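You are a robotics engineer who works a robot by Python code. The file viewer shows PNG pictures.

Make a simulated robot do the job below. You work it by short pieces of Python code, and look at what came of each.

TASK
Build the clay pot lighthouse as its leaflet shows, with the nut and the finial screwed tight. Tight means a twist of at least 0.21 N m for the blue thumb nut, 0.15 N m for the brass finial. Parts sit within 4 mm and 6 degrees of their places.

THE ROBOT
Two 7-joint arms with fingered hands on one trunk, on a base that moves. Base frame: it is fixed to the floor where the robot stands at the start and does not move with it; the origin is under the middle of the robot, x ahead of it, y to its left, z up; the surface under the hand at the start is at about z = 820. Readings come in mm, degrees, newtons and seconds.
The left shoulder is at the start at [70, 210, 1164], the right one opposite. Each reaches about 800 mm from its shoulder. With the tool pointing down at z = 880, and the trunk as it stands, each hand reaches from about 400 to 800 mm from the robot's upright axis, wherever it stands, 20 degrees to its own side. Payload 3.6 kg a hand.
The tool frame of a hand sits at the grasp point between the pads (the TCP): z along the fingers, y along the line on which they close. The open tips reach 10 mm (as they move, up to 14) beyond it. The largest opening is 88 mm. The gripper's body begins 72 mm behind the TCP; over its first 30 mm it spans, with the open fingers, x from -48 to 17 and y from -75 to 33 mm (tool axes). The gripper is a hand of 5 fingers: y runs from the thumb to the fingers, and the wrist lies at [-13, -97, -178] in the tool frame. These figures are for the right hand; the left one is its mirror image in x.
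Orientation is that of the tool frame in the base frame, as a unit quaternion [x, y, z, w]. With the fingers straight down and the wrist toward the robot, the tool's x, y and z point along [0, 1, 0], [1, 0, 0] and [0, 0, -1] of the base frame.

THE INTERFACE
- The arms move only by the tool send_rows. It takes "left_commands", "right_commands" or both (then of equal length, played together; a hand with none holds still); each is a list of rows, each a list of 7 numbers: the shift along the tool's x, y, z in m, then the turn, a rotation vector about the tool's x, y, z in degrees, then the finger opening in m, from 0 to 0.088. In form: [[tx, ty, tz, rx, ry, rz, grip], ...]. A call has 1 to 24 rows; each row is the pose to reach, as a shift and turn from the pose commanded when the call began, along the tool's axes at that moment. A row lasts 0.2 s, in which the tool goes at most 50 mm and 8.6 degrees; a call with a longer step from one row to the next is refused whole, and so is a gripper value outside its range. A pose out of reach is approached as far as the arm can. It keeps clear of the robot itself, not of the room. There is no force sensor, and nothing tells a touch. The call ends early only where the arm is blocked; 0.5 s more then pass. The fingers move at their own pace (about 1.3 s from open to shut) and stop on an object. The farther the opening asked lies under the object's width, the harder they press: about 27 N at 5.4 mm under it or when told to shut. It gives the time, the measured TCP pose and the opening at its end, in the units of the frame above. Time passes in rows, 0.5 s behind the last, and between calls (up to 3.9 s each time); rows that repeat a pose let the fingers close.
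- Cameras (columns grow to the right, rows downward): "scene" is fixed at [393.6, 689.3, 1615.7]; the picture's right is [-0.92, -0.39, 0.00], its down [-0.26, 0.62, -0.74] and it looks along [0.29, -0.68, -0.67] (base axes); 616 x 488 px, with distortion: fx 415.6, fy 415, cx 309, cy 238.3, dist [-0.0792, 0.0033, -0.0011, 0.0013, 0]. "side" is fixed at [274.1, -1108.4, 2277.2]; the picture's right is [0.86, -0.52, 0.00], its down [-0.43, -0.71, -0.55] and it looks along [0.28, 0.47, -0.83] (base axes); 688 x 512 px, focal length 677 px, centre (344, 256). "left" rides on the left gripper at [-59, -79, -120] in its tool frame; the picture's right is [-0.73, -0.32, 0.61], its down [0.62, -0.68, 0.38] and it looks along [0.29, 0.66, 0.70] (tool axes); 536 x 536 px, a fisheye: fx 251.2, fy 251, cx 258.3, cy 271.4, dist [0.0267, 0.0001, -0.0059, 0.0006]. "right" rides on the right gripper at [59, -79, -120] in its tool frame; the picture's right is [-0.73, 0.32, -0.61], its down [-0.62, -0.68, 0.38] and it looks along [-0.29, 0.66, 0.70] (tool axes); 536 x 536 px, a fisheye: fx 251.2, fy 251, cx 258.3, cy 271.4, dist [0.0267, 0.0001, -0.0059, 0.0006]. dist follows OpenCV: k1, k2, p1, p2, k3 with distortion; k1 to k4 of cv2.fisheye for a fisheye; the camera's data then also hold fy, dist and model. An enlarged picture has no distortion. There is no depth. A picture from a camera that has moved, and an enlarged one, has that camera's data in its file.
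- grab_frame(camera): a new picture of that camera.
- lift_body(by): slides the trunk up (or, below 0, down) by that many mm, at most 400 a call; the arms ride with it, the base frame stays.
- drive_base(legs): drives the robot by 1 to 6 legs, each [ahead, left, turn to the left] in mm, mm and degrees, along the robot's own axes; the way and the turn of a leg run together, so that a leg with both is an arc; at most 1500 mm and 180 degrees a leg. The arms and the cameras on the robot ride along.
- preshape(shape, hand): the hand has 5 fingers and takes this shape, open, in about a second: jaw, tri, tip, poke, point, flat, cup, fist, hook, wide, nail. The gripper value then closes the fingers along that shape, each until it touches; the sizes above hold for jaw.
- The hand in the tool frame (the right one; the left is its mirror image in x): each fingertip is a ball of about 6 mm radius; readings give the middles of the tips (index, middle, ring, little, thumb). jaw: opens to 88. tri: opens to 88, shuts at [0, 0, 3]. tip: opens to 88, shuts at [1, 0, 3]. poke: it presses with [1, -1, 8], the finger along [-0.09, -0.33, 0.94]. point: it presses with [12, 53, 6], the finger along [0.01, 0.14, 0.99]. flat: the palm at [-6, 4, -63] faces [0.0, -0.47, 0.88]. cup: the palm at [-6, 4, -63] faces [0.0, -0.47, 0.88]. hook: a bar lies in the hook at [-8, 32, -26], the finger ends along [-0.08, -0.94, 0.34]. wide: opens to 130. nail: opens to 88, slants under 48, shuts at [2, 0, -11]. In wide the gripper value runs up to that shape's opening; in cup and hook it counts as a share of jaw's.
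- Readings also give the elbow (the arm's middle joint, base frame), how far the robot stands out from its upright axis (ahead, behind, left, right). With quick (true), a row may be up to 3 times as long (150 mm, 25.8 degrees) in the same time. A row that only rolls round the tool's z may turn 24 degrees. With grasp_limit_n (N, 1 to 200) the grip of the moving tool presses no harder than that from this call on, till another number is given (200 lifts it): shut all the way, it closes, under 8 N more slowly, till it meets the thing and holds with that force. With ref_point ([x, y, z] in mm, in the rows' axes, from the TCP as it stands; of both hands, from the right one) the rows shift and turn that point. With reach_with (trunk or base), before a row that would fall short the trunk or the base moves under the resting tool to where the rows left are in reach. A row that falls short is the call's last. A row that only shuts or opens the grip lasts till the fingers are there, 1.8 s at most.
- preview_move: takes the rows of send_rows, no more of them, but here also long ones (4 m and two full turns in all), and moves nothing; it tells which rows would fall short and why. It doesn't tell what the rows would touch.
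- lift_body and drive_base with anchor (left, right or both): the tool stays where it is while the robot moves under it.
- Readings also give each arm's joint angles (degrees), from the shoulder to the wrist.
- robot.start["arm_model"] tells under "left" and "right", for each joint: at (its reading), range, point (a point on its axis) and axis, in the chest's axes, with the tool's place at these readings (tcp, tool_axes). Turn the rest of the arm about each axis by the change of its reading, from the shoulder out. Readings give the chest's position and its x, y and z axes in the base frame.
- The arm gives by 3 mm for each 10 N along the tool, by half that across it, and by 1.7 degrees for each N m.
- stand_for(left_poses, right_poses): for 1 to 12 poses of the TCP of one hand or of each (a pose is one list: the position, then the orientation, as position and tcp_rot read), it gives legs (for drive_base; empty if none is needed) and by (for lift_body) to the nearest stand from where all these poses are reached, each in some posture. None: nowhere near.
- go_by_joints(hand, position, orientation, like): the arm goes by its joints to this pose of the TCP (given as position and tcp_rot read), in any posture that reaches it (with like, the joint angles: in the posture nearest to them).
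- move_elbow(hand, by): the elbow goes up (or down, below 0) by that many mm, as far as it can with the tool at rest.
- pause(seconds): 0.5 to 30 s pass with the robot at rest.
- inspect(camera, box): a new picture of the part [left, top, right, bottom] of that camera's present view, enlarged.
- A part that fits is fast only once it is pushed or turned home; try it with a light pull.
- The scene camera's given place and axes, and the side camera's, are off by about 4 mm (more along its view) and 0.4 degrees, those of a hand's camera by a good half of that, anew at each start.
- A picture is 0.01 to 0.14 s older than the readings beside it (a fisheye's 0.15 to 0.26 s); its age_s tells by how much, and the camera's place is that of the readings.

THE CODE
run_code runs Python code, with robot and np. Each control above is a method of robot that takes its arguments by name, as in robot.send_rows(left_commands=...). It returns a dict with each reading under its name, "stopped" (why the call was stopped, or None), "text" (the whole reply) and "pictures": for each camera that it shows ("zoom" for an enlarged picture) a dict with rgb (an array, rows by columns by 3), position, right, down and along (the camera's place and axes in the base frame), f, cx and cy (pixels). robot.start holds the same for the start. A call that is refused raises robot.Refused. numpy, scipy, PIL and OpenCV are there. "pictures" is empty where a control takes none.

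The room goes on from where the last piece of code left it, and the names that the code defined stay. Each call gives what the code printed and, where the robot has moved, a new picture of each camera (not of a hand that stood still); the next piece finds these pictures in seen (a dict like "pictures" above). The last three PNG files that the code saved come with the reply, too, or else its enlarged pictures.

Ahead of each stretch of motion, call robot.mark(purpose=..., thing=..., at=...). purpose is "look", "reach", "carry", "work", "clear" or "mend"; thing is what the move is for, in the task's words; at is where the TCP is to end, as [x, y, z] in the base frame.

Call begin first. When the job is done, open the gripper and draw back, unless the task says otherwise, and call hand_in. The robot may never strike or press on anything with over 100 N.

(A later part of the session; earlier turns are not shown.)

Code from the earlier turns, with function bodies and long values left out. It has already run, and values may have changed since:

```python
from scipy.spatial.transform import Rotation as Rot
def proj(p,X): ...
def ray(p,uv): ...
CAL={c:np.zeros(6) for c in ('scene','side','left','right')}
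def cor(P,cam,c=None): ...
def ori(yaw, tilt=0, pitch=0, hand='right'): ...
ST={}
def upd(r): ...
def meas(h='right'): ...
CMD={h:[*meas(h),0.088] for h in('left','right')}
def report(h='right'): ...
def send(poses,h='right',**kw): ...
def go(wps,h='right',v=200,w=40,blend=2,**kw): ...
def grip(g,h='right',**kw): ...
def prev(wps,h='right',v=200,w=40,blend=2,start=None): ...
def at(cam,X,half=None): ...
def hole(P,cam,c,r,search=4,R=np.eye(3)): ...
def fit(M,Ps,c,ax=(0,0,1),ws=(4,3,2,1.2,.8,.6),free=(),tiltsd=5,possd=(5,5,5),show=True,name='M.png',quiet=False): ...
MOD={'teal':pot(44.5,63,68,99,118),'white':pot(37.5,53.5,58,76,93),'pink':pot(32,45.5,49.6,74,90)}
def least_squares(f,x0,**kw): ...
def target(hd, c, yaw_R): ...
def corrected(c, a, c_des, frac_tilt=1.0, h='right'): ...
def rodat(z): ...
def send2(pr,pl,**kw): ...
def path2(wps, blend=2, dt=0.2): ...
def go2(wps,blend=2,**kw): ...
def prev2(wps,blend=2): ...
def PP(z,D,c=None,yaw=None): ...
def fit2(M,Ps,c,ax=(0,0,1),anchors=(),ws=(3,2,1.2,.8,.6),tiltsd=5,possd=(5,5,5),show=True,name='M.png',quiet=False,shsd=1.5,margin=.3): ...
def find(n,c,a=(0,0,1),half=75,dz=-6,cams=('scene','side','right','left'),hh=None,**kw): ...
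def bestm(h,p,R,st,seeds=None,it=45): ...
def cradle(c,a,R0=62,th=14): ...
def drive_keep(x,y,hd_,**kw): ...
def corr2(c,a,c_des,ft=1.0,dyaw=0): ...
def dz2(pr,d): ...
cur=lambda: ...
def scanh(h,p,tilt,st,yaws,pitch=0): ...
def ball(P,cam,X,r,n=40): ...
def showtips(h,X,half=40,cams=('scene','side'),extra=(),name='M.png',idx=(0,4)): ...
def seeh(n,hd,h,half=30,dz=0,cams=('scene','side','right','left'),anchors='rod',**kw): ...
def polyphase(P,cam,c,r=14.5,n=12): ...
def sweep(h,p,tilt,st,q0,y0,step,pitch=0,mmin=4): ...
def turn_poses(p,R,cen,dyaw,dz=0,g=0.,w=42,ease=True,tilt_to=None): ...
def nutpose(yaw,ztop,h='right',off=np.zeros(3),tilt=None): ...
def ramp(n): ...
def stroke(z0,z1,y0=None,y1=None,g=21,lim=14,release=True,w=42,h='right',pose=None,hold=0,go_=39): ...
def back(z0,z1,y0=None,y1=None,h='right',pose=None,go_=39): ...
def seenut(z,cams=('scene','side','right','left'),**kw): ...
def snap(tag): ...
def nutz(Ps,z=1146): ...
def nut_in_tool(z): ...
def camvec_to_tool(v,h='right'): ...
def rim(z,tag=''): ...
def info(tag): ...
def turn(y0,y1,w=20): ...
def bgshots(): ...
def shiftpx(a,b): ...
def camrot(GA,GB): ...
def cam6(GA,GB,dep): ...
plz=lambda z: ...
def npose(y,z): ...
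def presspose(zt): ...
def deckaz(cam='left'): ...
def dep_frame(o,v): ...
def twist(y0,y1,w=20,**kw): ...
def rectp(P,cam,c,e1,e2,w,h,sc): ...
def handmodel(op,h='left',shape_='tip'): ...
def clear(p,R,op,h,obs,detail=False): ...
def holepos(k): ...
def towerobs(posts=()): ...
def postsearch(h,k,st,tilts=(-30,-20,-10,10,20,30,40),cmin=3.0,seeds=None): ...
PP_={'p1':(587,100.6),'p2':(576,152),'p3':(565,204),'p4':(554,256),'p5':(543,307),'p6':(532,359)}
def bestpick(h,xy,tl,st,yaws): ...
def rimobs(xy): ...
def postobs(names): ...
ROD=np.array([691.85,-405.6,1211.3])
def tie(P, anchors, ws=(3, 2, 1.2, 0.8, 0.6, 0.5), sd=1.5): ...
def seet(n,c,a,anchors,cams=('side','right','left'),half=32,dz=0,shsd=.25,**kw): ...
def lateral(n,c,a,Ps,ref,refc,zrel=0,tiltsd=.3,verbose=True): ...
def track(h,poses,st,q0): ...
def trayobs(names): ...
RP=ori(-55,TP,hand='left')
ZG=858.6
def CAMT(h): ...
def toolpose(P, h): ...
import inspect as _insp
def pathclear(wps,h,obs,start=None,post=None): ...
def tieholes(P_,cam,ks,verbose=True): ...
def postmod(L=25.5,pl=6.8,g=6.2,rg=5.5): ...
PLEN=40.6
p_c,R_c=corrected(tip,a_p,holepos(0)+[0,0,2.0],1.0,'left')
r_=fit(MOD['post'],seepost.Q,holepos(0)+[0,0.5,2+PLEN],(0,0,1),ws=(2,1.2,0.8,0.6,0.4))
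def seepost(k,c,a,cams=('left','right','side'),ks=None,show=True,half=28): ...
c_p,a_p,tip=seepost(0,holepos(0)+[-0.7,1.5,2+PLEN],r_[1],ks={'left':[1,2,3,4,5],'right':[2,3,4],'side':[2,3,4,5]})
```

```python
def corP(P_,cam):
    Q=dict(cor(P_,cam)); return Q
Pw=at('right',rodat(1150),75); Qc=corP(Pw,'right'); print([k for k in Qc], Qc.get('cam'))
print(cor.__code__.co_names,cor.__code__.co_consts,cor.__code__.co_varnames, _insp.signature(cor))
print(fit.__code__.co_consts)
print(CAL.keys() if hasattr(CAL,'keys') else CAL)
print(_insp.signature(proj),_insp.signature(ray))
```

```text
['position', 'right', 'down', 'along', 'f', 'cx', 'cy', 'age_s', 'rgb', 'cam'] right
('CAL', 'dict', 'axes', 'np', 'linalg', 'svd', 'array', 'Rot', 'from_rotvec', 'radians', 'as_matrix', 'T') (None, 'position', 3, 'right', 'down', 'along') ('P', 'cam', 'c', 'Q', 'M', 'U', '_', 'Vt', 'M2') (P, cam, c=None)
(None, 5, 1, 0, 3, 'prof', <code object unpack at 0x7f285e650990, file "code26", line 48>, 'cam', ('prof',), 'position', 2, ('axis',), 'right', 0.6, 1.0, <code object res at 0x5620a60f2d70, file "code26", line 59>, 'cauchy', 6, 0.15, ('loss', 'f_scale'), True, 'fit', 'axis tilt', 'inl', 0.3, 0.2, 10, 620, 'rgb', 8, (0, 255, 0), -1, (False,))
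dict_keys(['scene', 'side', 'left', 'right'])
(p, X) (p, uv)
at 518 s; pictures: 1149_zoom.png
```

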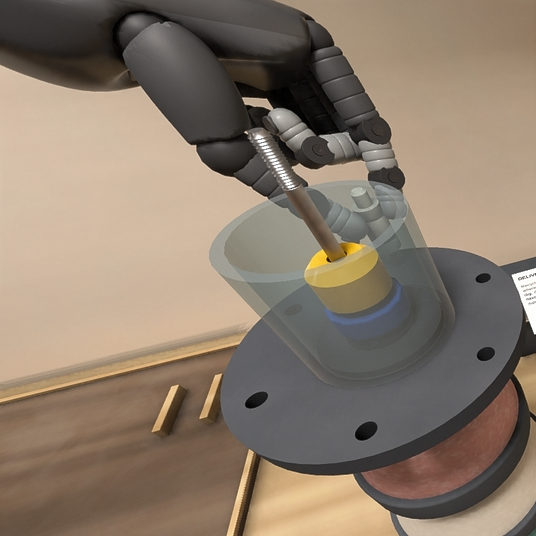

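```python
print(CAL['right'])
CAL['none']=np.zeros_like(np.array(CAL['right'],float))
def tie6(cam,ks=range(6),userod=True,verbose=True,hz=1121.3,hr=3.83,psd=1.5,rsd=0.3):
    obs_=[]
    o=None
    for k in ks:
        X=holepos(k).copy(); X[2]=hz
        try:
            P_=at(cam,X,14); o=np.array(cor(P_,cam)['position'])
            uv,c_,r_,e_=hole(P_,cam,X,hr)
            ok=abs(r_-hr)<0.15 and e_<0.07 and np.linalg.norm(c_-X)<4
            if ok: obs_.append((k,X,c_,1.0))
        except Exception as e: pass
    if userod:
        try:
            P_=at(cam,ROD-[0,0,12],22); o=np.array(cor(P_,cam)['position'])
            M_=dict(MOD['rod']); M_['sides']=[2,4]
            r_=fit(M_,[P_],ROD,(0,0,1),tiltsd=0.05,possd=(2,2,2),show=False,quiet=True)
            obs_.append(('rod',ROD.copy(),r_[0],0.5))
        except Exception as e: print('rod fail',e)
    def tr(x,X): return o+x[:3]+Rot.from_rotvec(np.radians(x[3:])).apply(X-o)
    def resid(x):
        out=[]
        for k,X,c_,w in obs_:
            d=tr(x,c_)-(o+x[:3]); d/=np.linalg.norm(d); v=X-(o+x[:3]); out+=list(w*(v-d*(v@d))/0.08)
        return np.array(out+list(x[:3]/psd)+list(x[3:]/rsd))
    s=least_squares(resid,np.zeros(6),loss='soft_l1',f_scale=2); x=s.x
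    if verbose: print(' ',cam,'x',x.round(2),[(k,round(float(np.linalg.norm(resid(x)[3*i:3*i+3])*0.08/w),2)) for i,(k,X,c_,w) in enumerate(obs_)])
    Rm=Rot.from_rotvec(np.radians(x[3:])).as_matrix()
    def app(P_):
        Q=dict(cor(P_,cam)); Q['position']=np.array(Q['position'])+x[:3]
        for a_ in ['right','down','along']: Q[a_]=Rm@np.array(Q[a_])
        Q['cam']='none'; Q.pop('g',None); return Q
    return app
def seepost(k,c,a,cams=('left','right','side'),show=True,half=28,rod={}):
    Ql=[]
    for cam in cams:
        app=tie6(cam,userod=rod.get(cam,True))
        Ql.append(app(at(cam,c-np.array(a)*22,half)))
    seepost.Q=Ql
    r_=fit(MOD['post'],Ql,c,a,ws=(3,2,1.2,0.8,0.6,0.4),show=show)
    tip=r_[0]-r_[1]*PLEN
    print('tip-hole',(tip-holepos(k)).round(2))
    return r_[0],r_[1],tip
c_p,a_p,tip=seepost(0,holepos(0)+[-0.7,1.5,2+PLEN],r_[1])
```

```text
[-1.61834858 -0.25254943  0.8176794   0.10042728  0.25915802 -0.11314278]
  left x [-0.72  2.21 -0.63 -0.7  -0.15  0.14] [(1, 0.41), (2, 0.05), (3, 0.19), (4, 0.04), (5, 0.06), ('rod', 0.85)]
  right x [ 0.63 -0.12 -0.63  0.05 -0.06 -0.  ] [(0, 0.02), (1, 0.03), (2, 0.04), (3, 0.03), (4, 0.03), (5, 0.03), ('rod', 0.18)]
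  side x [ 0.48  1.54 -1.77 -0.01 -0.02 -0.01] [(0, 0.05), (2, 0.02), (3, 0.06), (4, 0.04), (5, 0.0), ('rod', 0.16)]
fit [ 741.14 -397.97 1163.59] axis tilt [-2.95  3.04] inl [('none', 118, 135), ('none', 104, 127), ('none', 85, 166)]
tip-hole [0.73 0.42 1.81]
at 518 s; pictures: M.png
```

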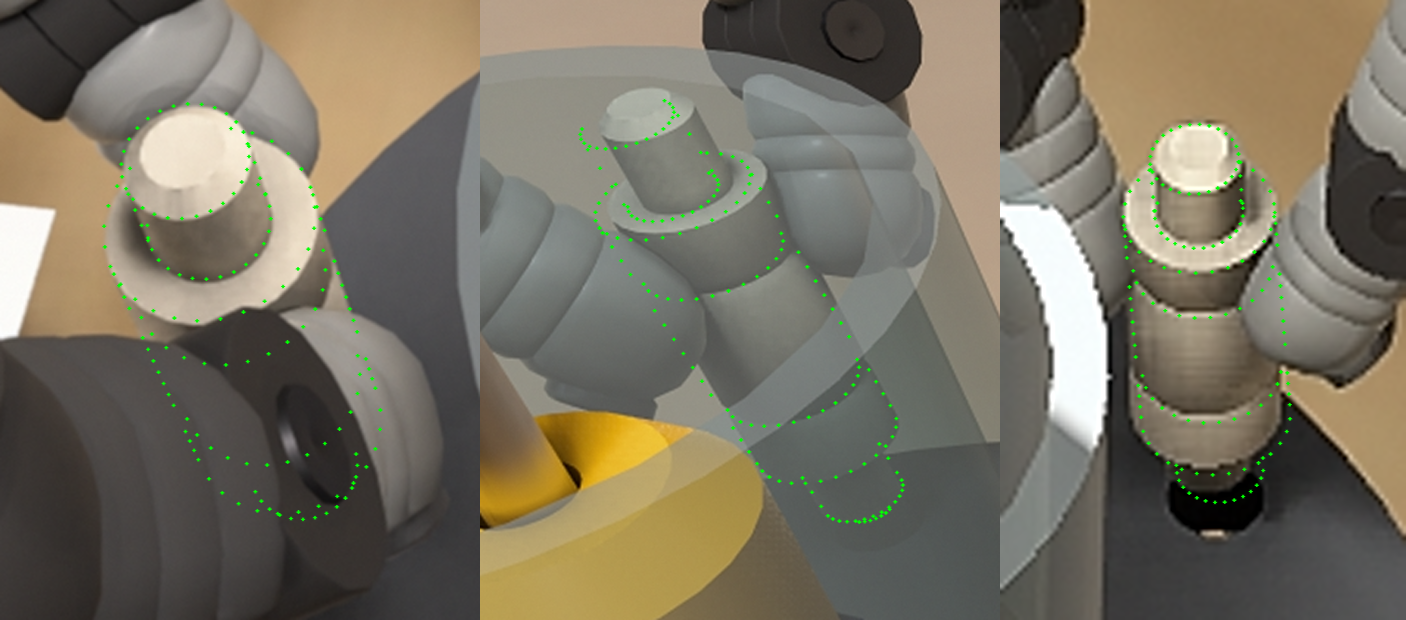

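```python
print([q['age_s'] for q in seepost.Q])
r=robot.pause(seconds=0.5); upd(r); report('left')
c_p,a_p,tip=seepost(0,holepos(0)+[-0.7,1.5,2+PLEN],r_[1])
print([q['age_s'] for q in seepost.Q])
```

```text
[0.172, 0.238, 0.069]
left t 518.9 pos [ 741.5 -398.4 1152.6] err [ 0.6 -1.5 -0.1] rot err [ 0.43  0.3  -0.16] open 8.2 q [82.2, -2.7, -87.4, 42.9, 95.9, -39.9, 20.6] chest z 1363.0 stopped None
  left x [-0.67  2.71 -0.49 -0.73 -0.16  0.13] [(1, 0.42), (2, 0.05), (3, 0.2), (4, 0.04), (5, 0.06), ('rod', 0.92)]
  right x [ 0.71  0.27 -0.52  0.04 -0.06  0.03] [(0, 0.01), (1, 0.02), (2, 0.04), (3, 0.02), (4, 0.03), (5, 0.03), ('rod', 0.19)]
  side x [ 0.48  1.6  -1.71 -0.01 -0.02 -0.01] [(0, 0.05), (2, 0.02), (3, 0.06), (4, 0.04), (5, 0.0), ('rod', 0.16)]
fit [ 741.54 -398.14 1164.  ] axis tilt [-1.98  1.1 ] inl [('none', 90, 126), ('none', 142, 148), ('none', 133, 167)]
tip-hole [0.45 1.63 2.13]
[0.184, 0.25, 0.047]
at 519 s; pictures: scene, side, M.png
```

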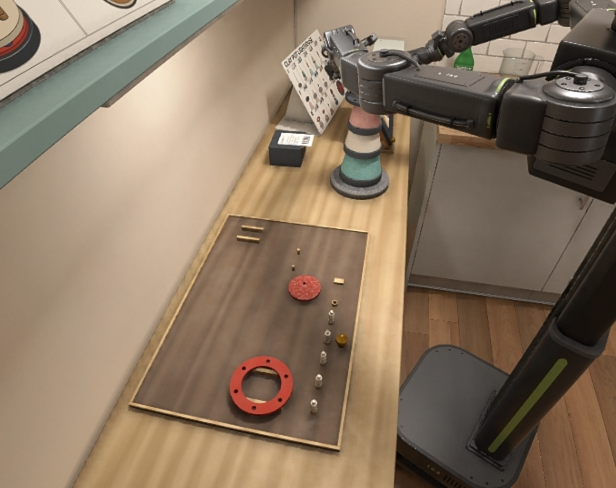

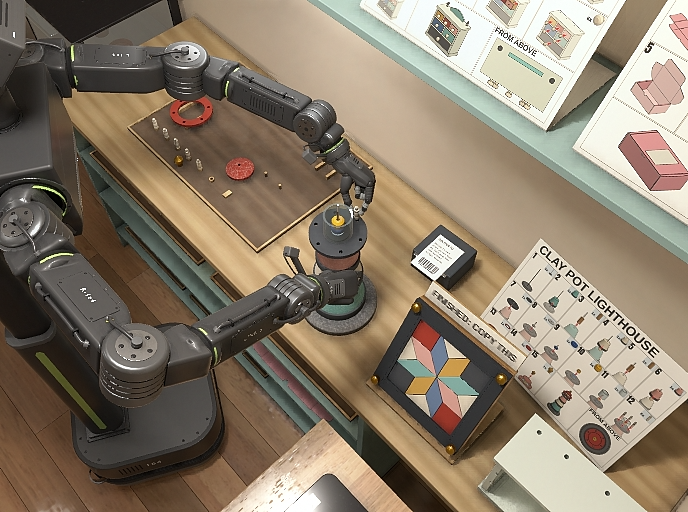

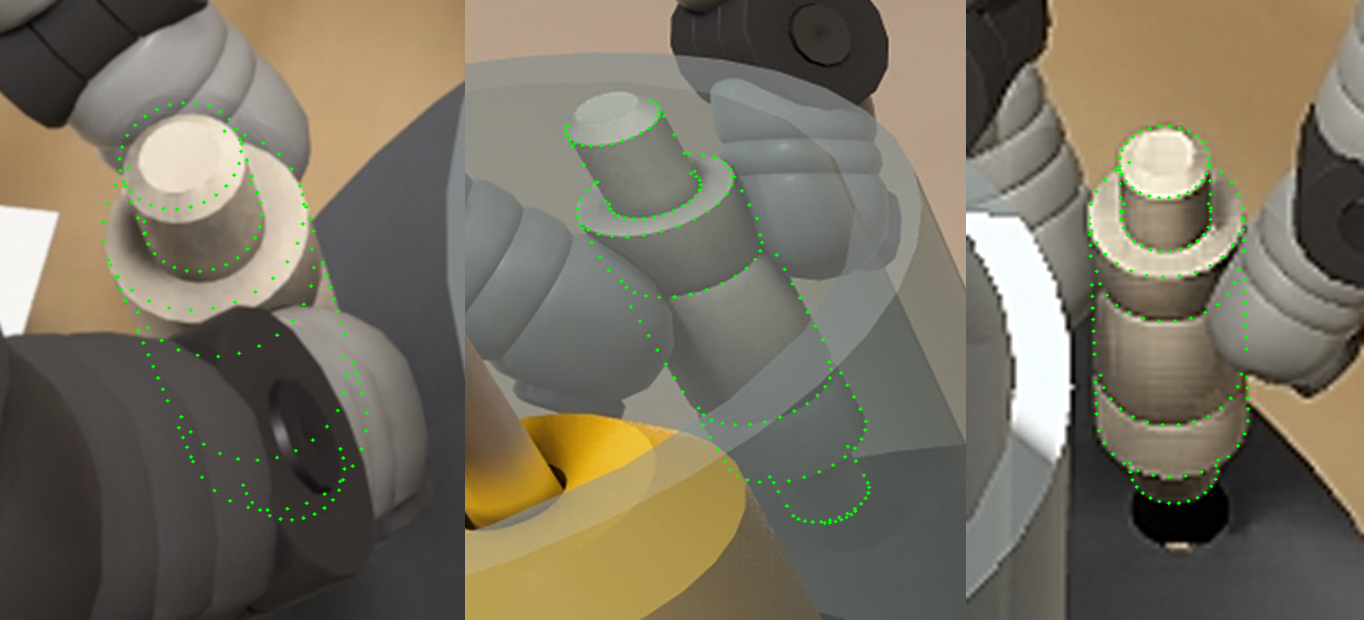

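```python
def settle():
    r=robot.pause(seconds=0.5); upd(r)
pa,Ra=corrected(tip,a_p,holepos(0)+[0,0,1.5],0.7,'left')
pb,Rb=corrected(tip,a_p,holepos(0)+[0,0,-2.5],0.7,'left')
go([(pa,Ra,0,8),(pb,Rb,0,8)],'left',w=6)
settle()
c_p,a_p,tip=seepost(0,holepos(0)+[0,0,-2.5+PLEN],np.array([0,0,1.]),rod={'left':False})
```

```text
left t 520.3 pos [ 740.6 -401.2 1147.3] err [-0.6 -2.3 -0.9] rot err [ 0.5  -0.04 -0.08] open 8.1 q [81.7, -4.7, -86.4, 39.0, 97.1, -41.6, 18.3] chest z 1363.0 stopped None
  left x [-0.53 -0.49  1.05 -0.02  0.08  0.02] [(1, 0.01), (2, 0.01), (3, 0.01), (4, 0.01), (5, 0.0)]
  right x [ 0.71  0.28 -0.6   0.04 -0.06 -0.01] [(1, 0.02), (2, 0.04), (3, 0.03), (4, 0.04), (5, 0.04), ('rod', 0.21)]
  side x [-0.02  1.19 -1.67  0.01 -0.03 -0.03] [(2, 0.03), (3, 0.05), (4, 0.04), (5, 0.03), ('rod', 0.18)]
fit [ 741.63 -400.14 1158.93] axis tilt [-0.62 -0.05] inl [('none', 103, 111), ('none', 121, 129), ('none', 125, 168)]
tip-hole [-0.43  0.44 -2.97]
at 521 s; pictures: scene, left, side, M.png
```

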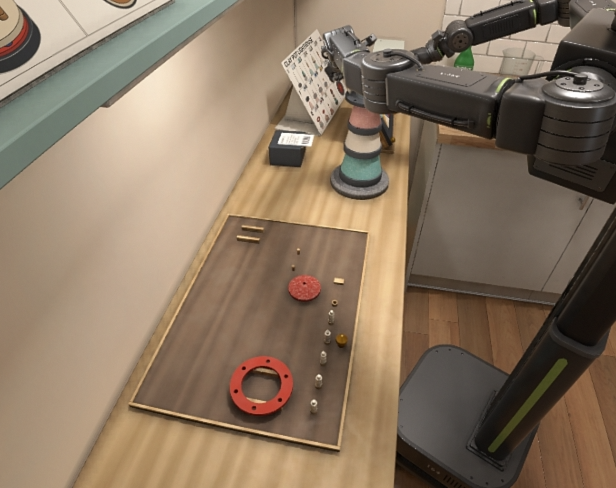

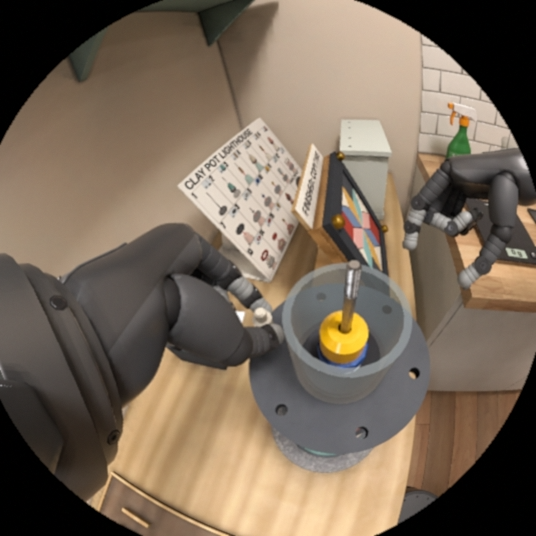

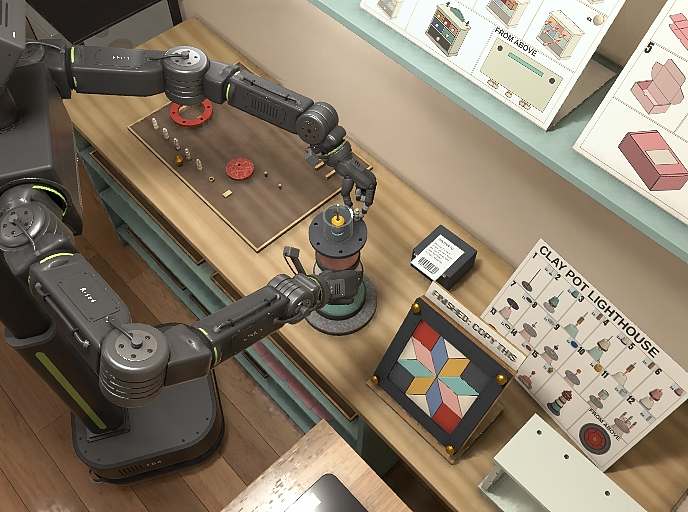

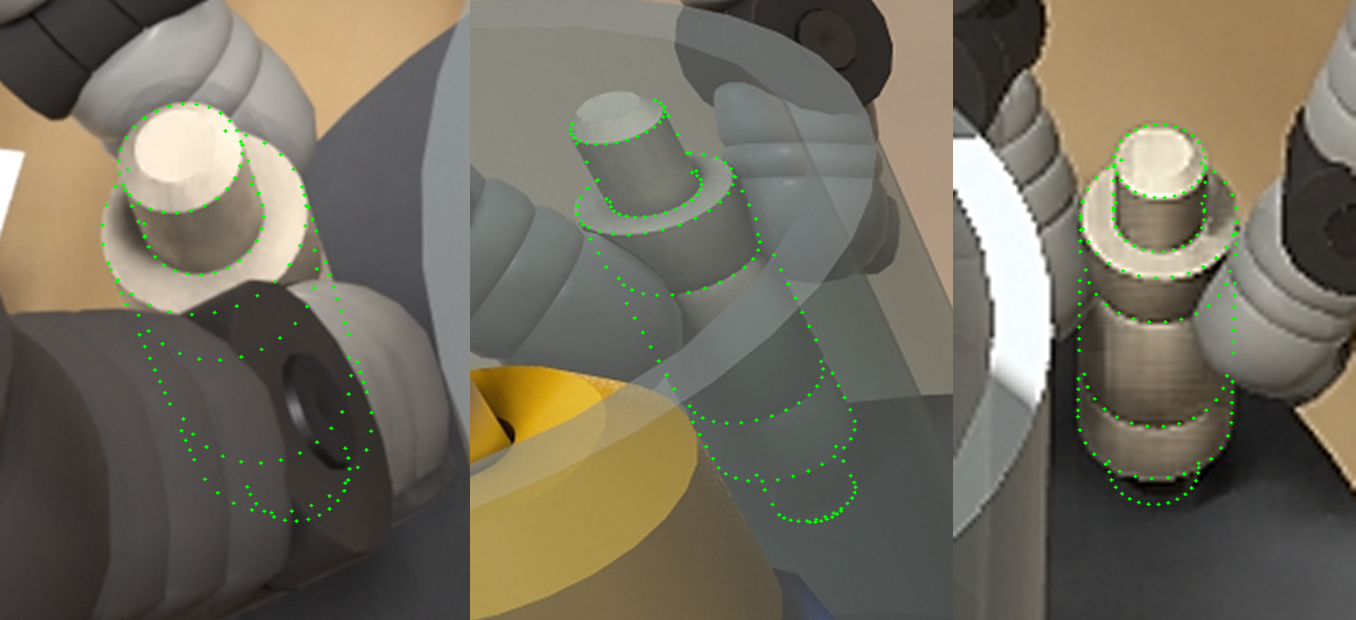

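```python
robot.mark(purpose='work',thing='press white post 1 home in the deck',at=[float(x) for x in CMD['left'][0]+[1,-0.3,-6.5]])
go([(CMD['left'][0]+[1.0,-0.3,-6.5],CMD['left'][1],0,10)],'left')
settle()
c_p,a_p,tip=seepost(0,holepos(0)+[0,0,-8+PLEN],np.array([0,0,1.]),rod={'left':False})
```

```text
left t 522.5 pos [ 741.4 -400.2 1140.7] err [-0.8 -1.  -1. ] rot err [ 0.5  -0.04 -0.08] open 7.5 q [81.0, -5.4, -86.0, 37.5, 97.3, -41.4, 16.8] chest z 1363.0 stopped None
  left x [-0.18  1.58  1.46  0.07 -0.06  0.03] [(1, 0.0), (2, 0.01), (3, 0.02), (4, 0.01), (5, 0.01)]
  right x [ 0.45  0.52 -0.47  0.04 -0.08 -0.02] [(1, 0.02), (2, 0.04), (3, 0.03), (4, 0.03), (5, 0.04), ('rod', 0.2)]
  side x [-0.    2.11 -1.54 -0.01  0.   -0.08] [(1, 0.08), (2, 0.02), (3, 0.03), (4, 0.03), (5, 0.03), ('rod', 0.2)]
fit [ 743.02 -399.97 1154.04] axis tilt [-0.02 -0.4 ] inl [('none', 97, 111), ('none', 106, 112), ('none', 87, 168)]
tip-hole [ 0.53  0.86 -7.86]
at 523 s; pictures: scene, left, side, M.png
```

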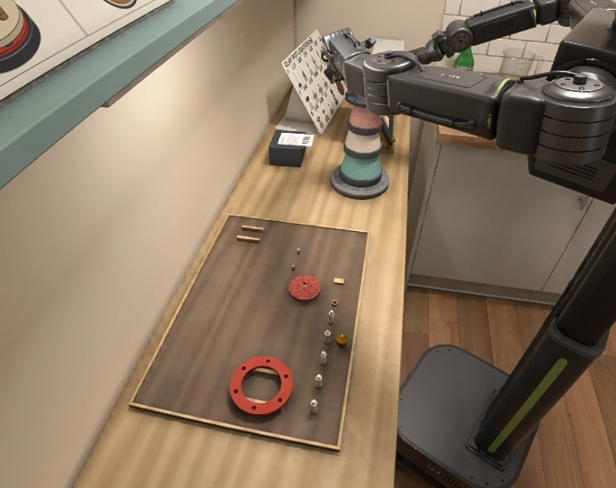

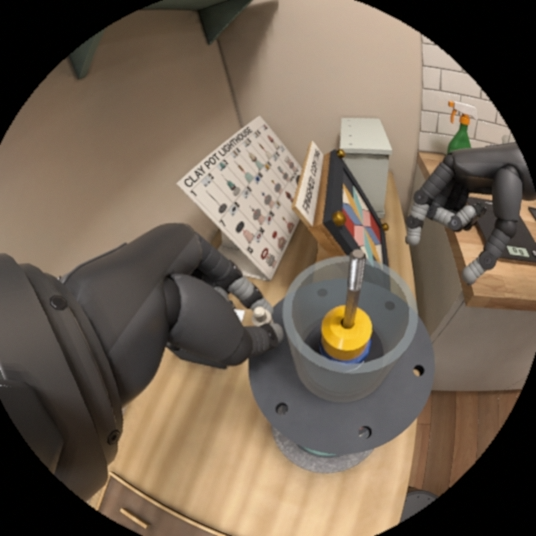

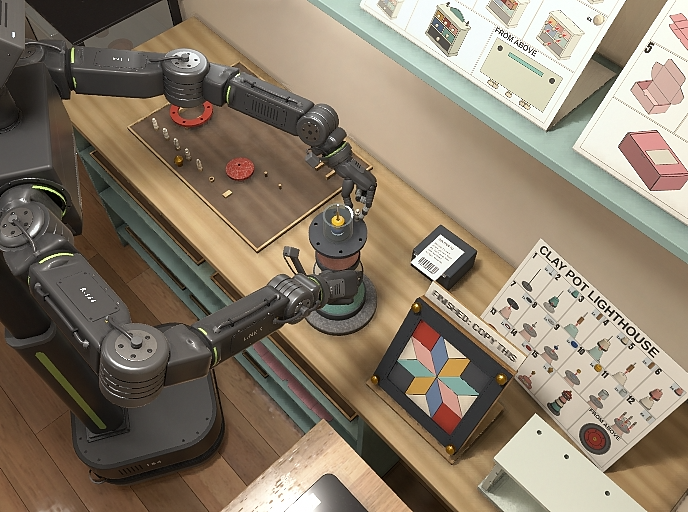

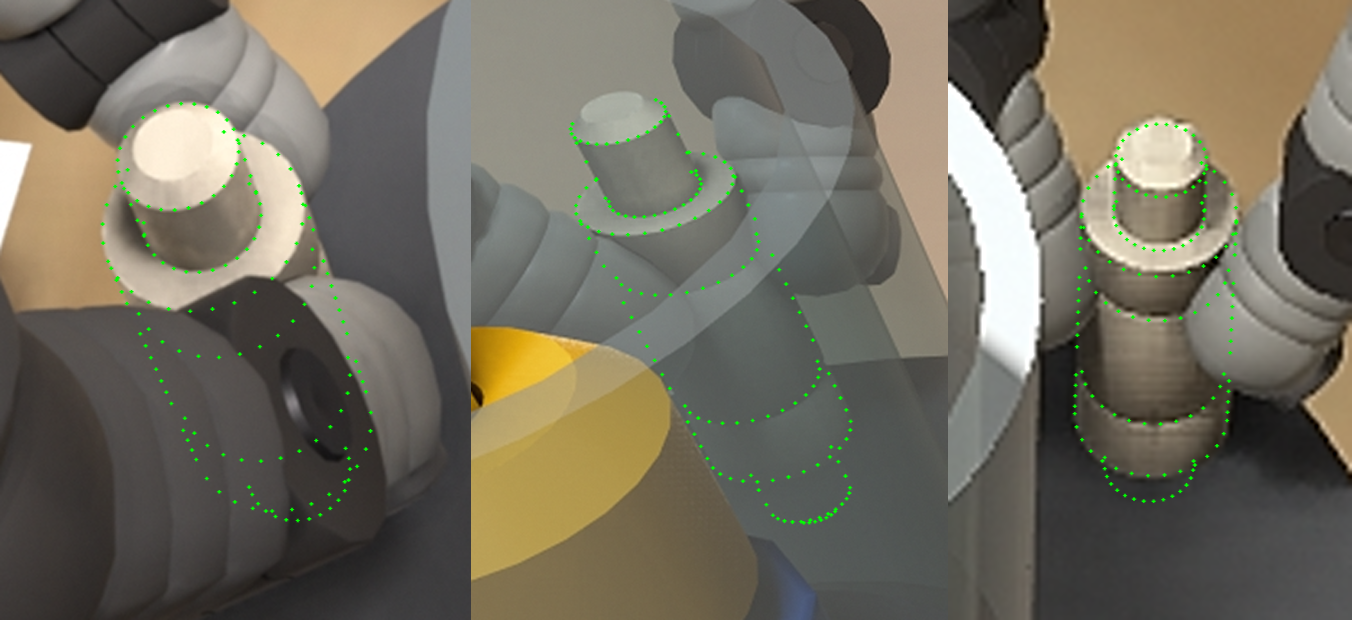

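```python
robot.mark(purpose='work',thing='light pull on white post 1',at=[float(x) for x in CMD['left'][0]+[0,0,3]])
go([(CMD['left'][0]+[0,0,3.0],CMD['left'][1],0,10)],'left')
settle()
c_p,a_p,tip=seepost(0,holepos(0)+[0,0,-7+PLEN],np.array([0,0,1.]),rod={'left':False})
```

```text
left t 524.0 pos [ 742.2 -400.7 1145. ] err [-0.  -1.5  0.3] rot err [0.62 0.02 0.  ] open 9.3 q [81.2, -5.2, -86.1, 38.0, 97.1, -41.5, 17.4] chest z 1363.0 stopped None
  left x [-0.59  1.26  0.95  0.04 -0.04 -0.05] [(1, 0.01), (2, 0.01), (3, 0.01), (4, 0.01), (5, 0.02)]
  right x [ 0.52  0.59 -0.34  0.03 -0.08 -0.  ] [(1, 0.02), (2, 0.04), (3, 0.03), (4, 0.04), (5, 0.04), ('rod', 0.21)]
  side x [ 0.21  2.17 -1.51 -0.03 -0.01 -0.04] [(1, 0.09), (2, 0.02), (3, 0.05), (4, 0.04), (5, 0.01), ('rod', 0.19)]
fit [ 743.82 -398.96 1156.1 ] axis tilt [1.58 1.9 ] inl [('none', 97, 114), ('none', 118, 127), ('none', 129, 168)]
tip-hole [ 0.21  0.24 -5.76]
at 524 s; pictures: scene, side, M.png
```

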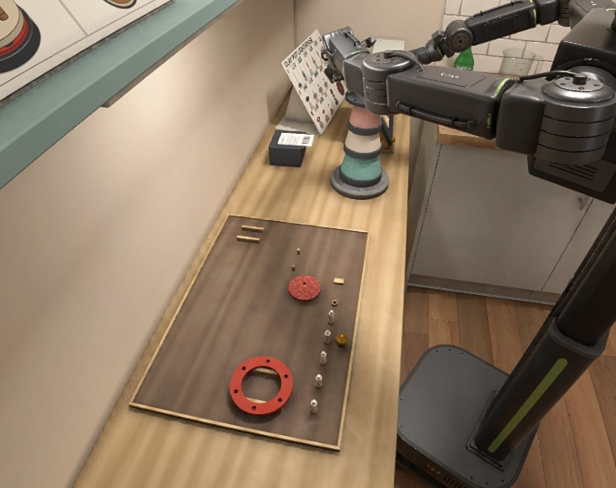

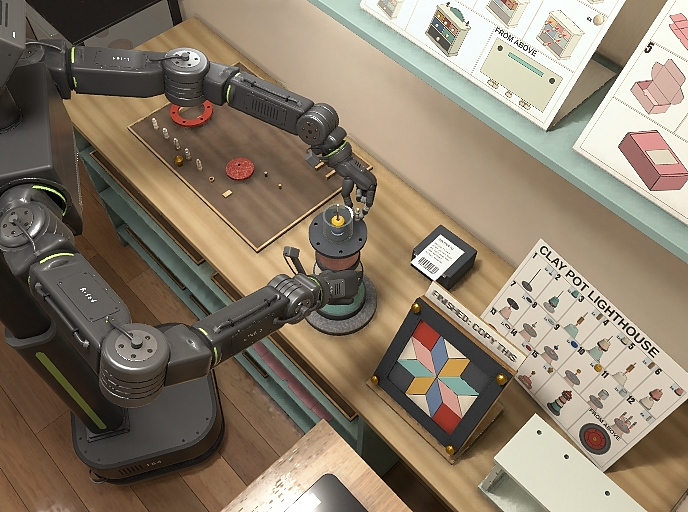

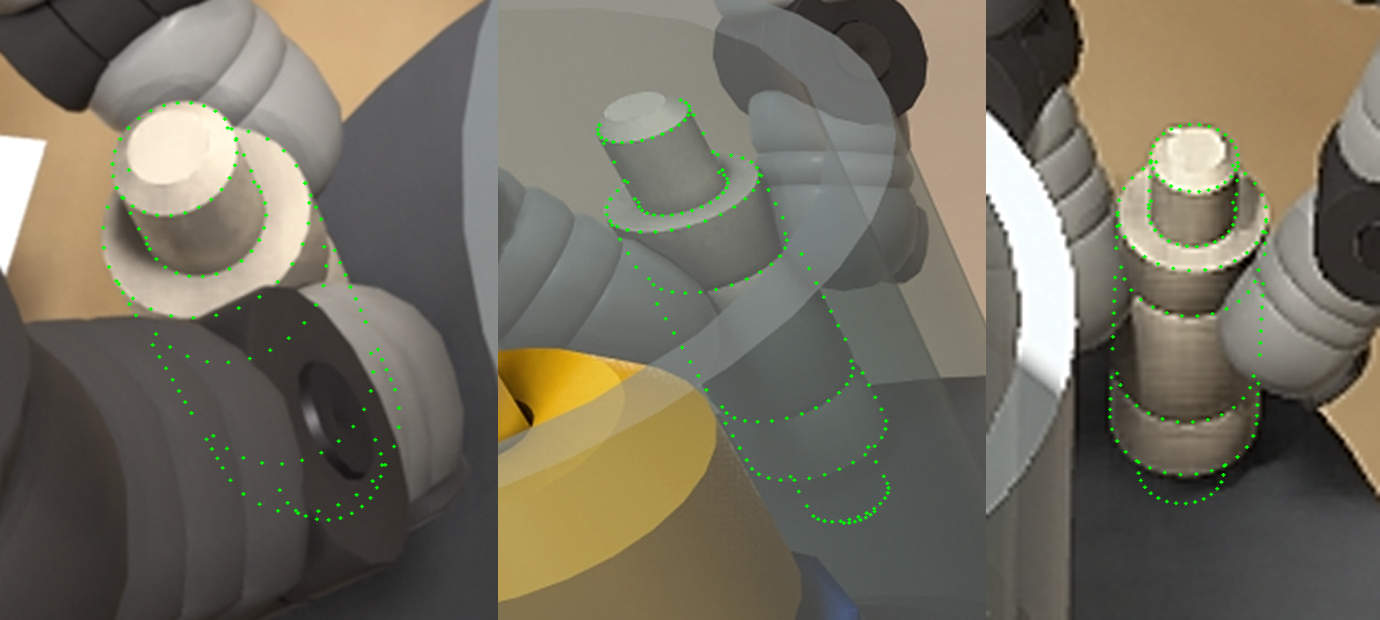

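```python
p0_,R0_=CMD['left'][0].copy(),CMD['left'][1].copy()
robot.mark(purpose='work',thing='seat white post 1 in the deck',at=[float(x) for x in p0_+[0.3,0.3,-2.6]])
go([(p0_+[0.3,0.3,-2.6],R0_,0,10)],'left')
robot.mark(purpose='clear',thing='white post 1',at=[float(x) for x in p0_+[25,30,60]])
grip(18,'left')
settle()
c_p,a_p,tip=seepost(0,holepos(0)+[0,0,-8+PLEN],np.array([0,0,1.]),rod={'left':False})
print(PP_, ZG)
```

```text
left t 525.3 pos [ 743.6 -400.1 1141.1] err [ 1.1 -1.2 -1. ] rot err [ 0.59 -0.03 -0.25] open 9.5 q [81.0, -5.5, -85.8, 37.2, 97.3, -41.6, 16.6] chest z 1363.0 stopped None
left t 526.7 pos [ 743.4 -401.  1141.1] err [ 0.9 -2.1 -1. ] rot err [ 0.59 -0.03 -0.25] open 19.0 q [80.9, -5.5, -85.8, 37.2, 97.2, -41.5, 16.6] chest z 1363.0 stopped None
  left x [-0.74  1.43  1.11  0.07  0.04  0.12] [(1, 0.0), (2, 0.02), (3, 0.01), (4, 0.01), (5, 0.0)]
  right x [ 0.61  0.47 -0.49  0.02 -0.08 -0.02] [(1, 0.02), (2, 0.05), (3, 0.03), (4, 0.04), (5, 0.05), ('rod', 0.23)]
  side x [ 0.22  2.09 -1.45 -0.03 -0.01 -0.04] [(1, 0.08), (2, 0.01), (3, 0.06), (4, 0.04), (5, 0.01), ('rod', 0.18)]
fit [ 742.89 -400.57 1154.05] axis tilt [-0.03  0.06] inl [('none', 126, 135), ('none', 127, 130), ('none', 139, 167)]
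tip-hole [ 0.41 -0.07 -7.85]
{'p1': (587, 100.6), 'p2': (576, 152), 'p3': (565, 204), 'p4': (554, 256), 'p5': (543, 307), 'p6': (532, 359)} 858.6
at 527 s; pictures: scene, left, side, M.png
```

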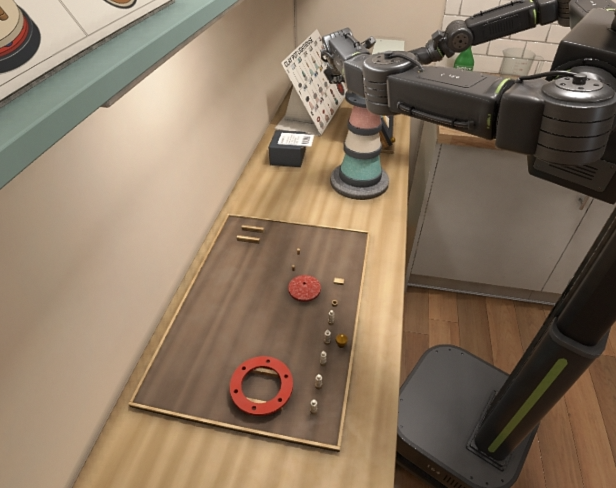

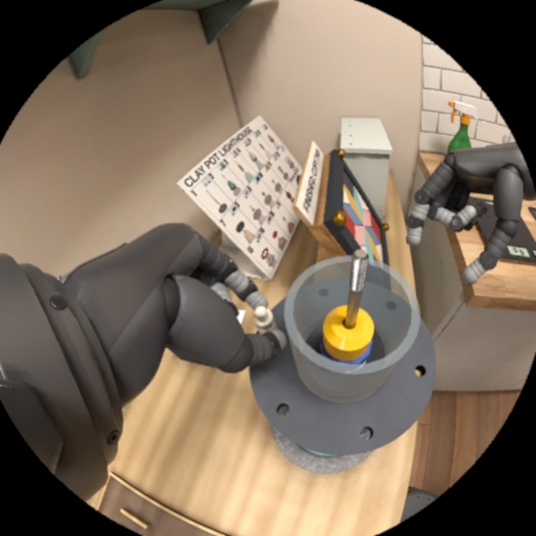

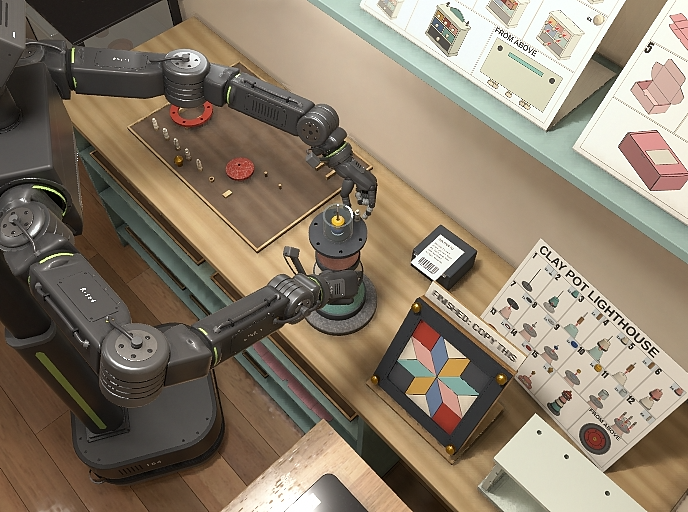

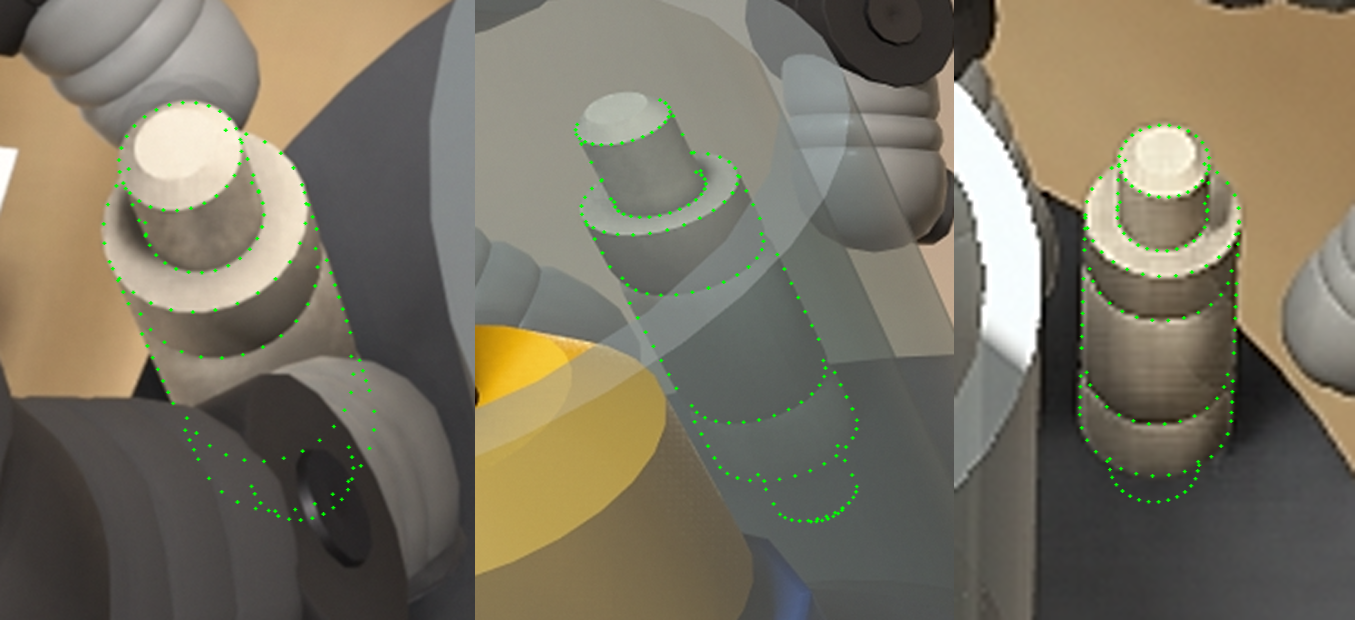

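```python
GZ=859.3
def grasp_pose(xy,R,z=GZ): return np.array([xy[0],xy[1],z])-R@np.array([0,-0.7,3.0])
p0_,R0_=CMD['left'][0].copy(),CMD['left'][1].copy()
pg=grasp_pose(PP_['p2'],RP)+[-1.0,1.0,-1.0]
out_=np.array([np.cos(np.radians(48)),np.sin(np.radians(48)),0])
wps=[(p0_+out_*8+[0,0,22],R0_,18,60),(p0_+out_*30+[0,0,55],R0_,20,150),((690,-150,1150),ori(-48,28,hand='left'),25),(pg+[15,-15,110],RP,25),(pg+[0,0,28],RP,25,120)]
print(pathclear(wps,'left',towerobs((0,))))
print(prev(wps,'left')['text'][:100])
robot.mark(purpose='reach',thing='white post 2',at=[float(x) for x in pg])
go(wps,'left'); settle()
def seetray(xy,h='left',show=True,z=872.6):
    P_=at(h,np.array([xy[0],xy[1],z-14]),22)
    M_=dict(MOD['post']); M_['edges']=[2,3,4,6,9]; M_['sides']=[2,4,7]
    r_=fit(M_,[P_],np.array([xy[0],xy[1],z]),(0,0,1),tiltsd=0.5,possd=(4,4,0.05),show=show)
    return r_[0],r_[1]
c_,a_=seetray(PP_['p2'])
pm_,Rm_=meas('left'); print('want',grasp_pose(c_,RP)-pm_)
```

```text
(24, array([ 5. , 33. , 15.3,  2.2]))
24 rows; every row is in reach
left fingertips at the last pose, as now bent (base frame): [[585.0, 140.0, 887.0], [596.0, 171.0, 922.0], [607.0, 181.0, 922.0], [616.0, 188.0, 922.0], [568.0, 166.0, 888.0]]
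every row is in reach
left fingertips at the last pose, as now bent (base frame): [[585.0, 140.0, 88
left t 533.2 pos [576.8 153.6 889.6] err [0.2 0.4 0.7] rot err [ 0.37  0.13 -0.2 ] open 22.6 q [35.9, 71.5, -84.9, 81.6, 149.3, -38.3, -74.0] chest z 1363.9 stopped None
fit [576.54 152.17 872.6 ] axis tilt [0.97 0.08] inl [('left', 57, 76)]
want [  1.39146732  -1.2967134  -27.65115722]
at 534 s; pictures: scene, left, side, M.png
```

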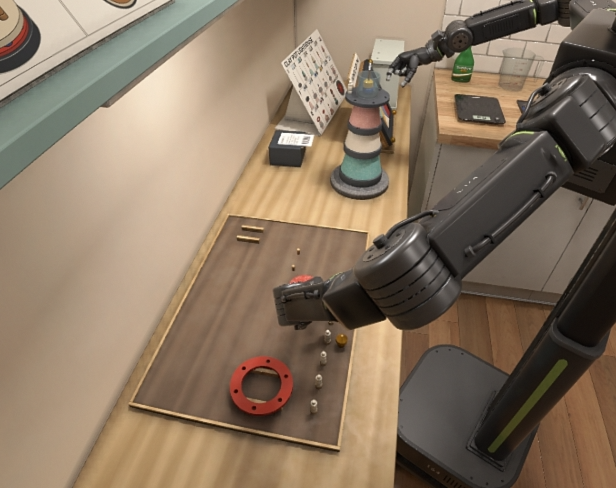

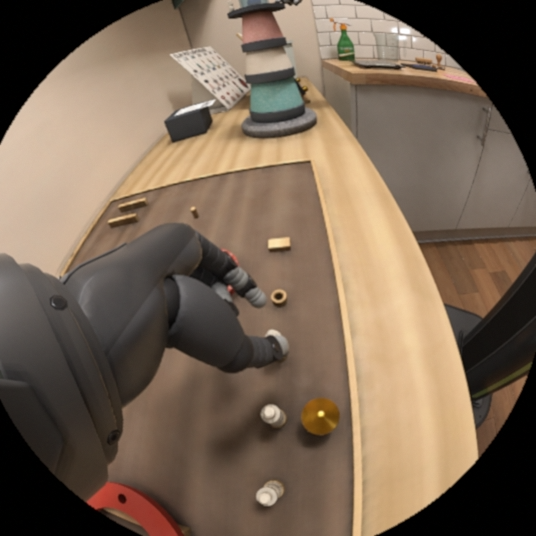

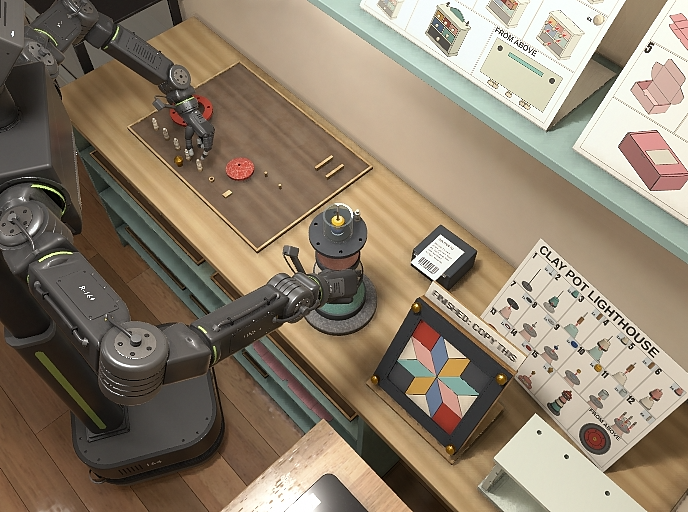

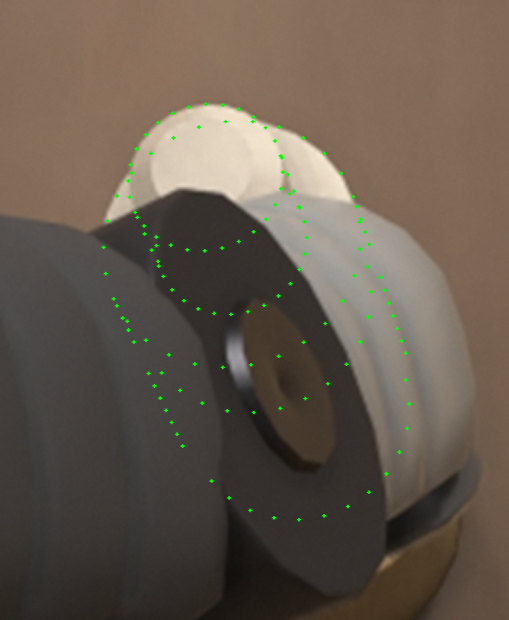

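```python
d_=grasp_pose(c_,RP)-pm_
pc_=CMD['left'][0]+d_
go([(pc_+[0,0,14],RP,25,60),(pc_,RP,25,50)],'left'); settle()
c2_,a2_=seetray(c_)
pm_,Rm_=meas('left'); w_=grasp_pose(c2_,RP)-pm_; print('want',w_, 'perp',w_@np.array([np.cos(np.radians(35)),np.sin(np.radians(35)),0]))
```

```text
left t 535.1 pos [578.9 151.8 863.5] err [ 1.  -0.1  2.2] rot err [ 0.4   0.14 -0.1 ] open 22.6 q [27.8, 66.6, -75.8, 75.1, 145.9, -40.6, -74.7] chest z 1364.1 stopped None
fit [576.14 153.32 872.6 ] axis tilt [0.1  0.15] inl [('left', 117, 126)]
want [-1.00238386  1.45188053 -1.25115722] perp 0.01165967002657997
at 536 s; pictures: scene, left, side, M.png
```

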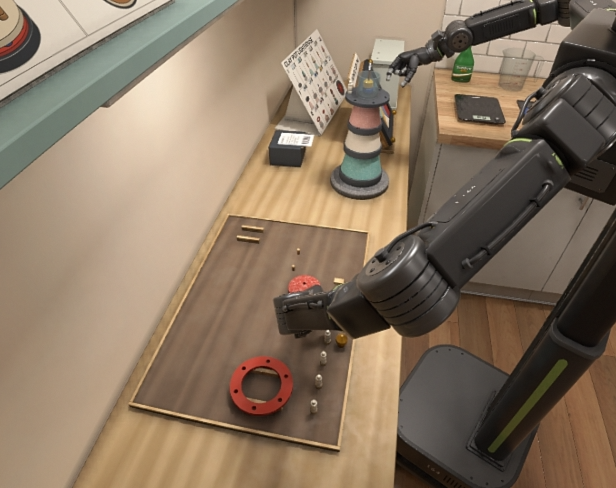

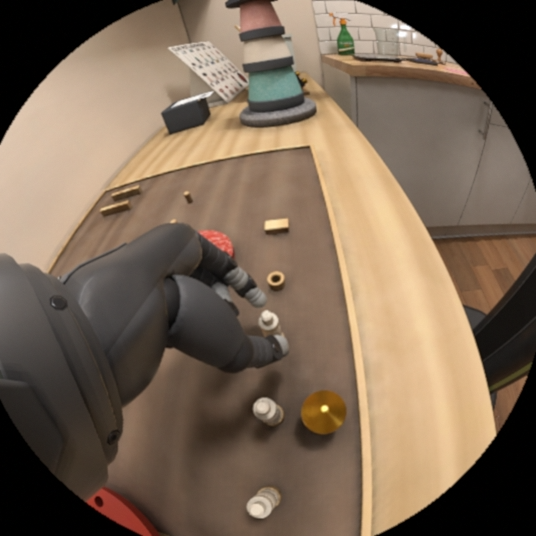

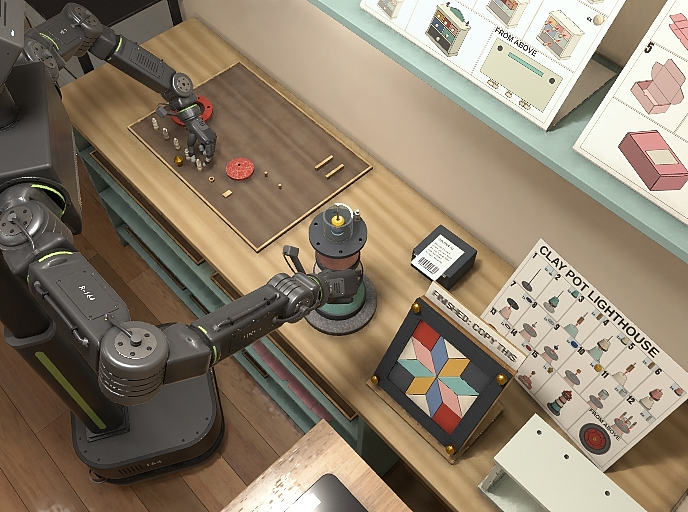

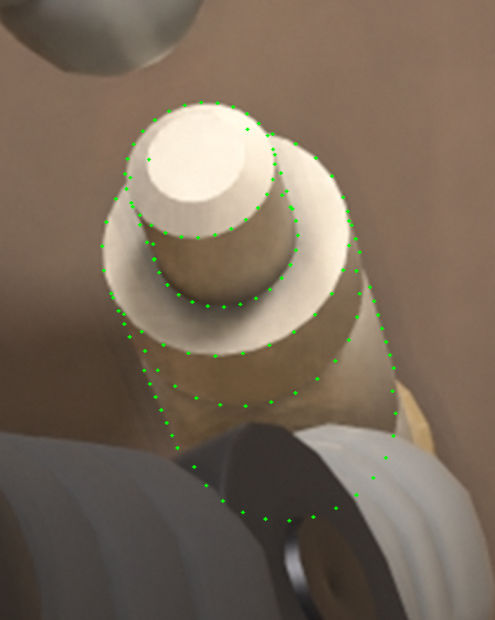

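```python
HPL=(np.array([-6.1,-0.7,-8.5]),np.array([-0.4695,0,-0.8829]))
def hoverpose(k,yaw,tilt,h,hd,dz=7):
    cdes=holepos(k)+[0,0,PLEN+dz]
    return target(hd,cdes,ori(yaw,tilt,hand=h))
for yw_ in [-35,-30,-25,-20,-15]:
    pT,RT=hoverpose(1,yw_,28,'left',HPL,-8)
    print(yw_,clear(pT,RT,8.3,'left',towerobs((0,)),True),clear(pT,RT,19,'left',towerobs((0,)),True))
pc_=CMD['left'][0]+[-0.7,1.0,-0.8]
send([(pc_,RP,0.022)],'left')
grip(0,'left',grasp_limit_n=8)
print(ST['left_opening'])
```

```text
-35 [13.7 41.7 14.3 20.8] [14.1 42.1 14.3 17.9]
-30 [14.6 42.6 14.3 22.5] [15.5 43.5 14.3 19.7]
-25 [15.  43.  14.3 24.4] [16.4 44.4 14.3 21.5]
-20 [14.1 42.1 14.3 25.9] [15.1 43.1 14.3 23.5]
-15 [13.2 41.2 14.3 27.5] [13.7 41.7 14.3 25.6]
left t 536.2 pos [578.6 152.2 863. ] err [ 1.4 -0.7  2.5] rot err [ 0.4   0.14 -0.1 ] open 20.8 q [27.6, 66.6, -75.7, 74.9, 146.1, -40.7, -75.0] chest z 1364.1 stopped None
left t 537.8 pos [578.4 152.4 862.9] err [ 1.2 -0.5  2.4] rot err [ 0.43  0.03 -0.09] open 5.5 q [27.6, 66.6, -75.7, 74.9, 146.1, -40.7, -75.0] chest z 1364.1 stopped None
5.5
at 538 s; pictures: scene, left, side
```

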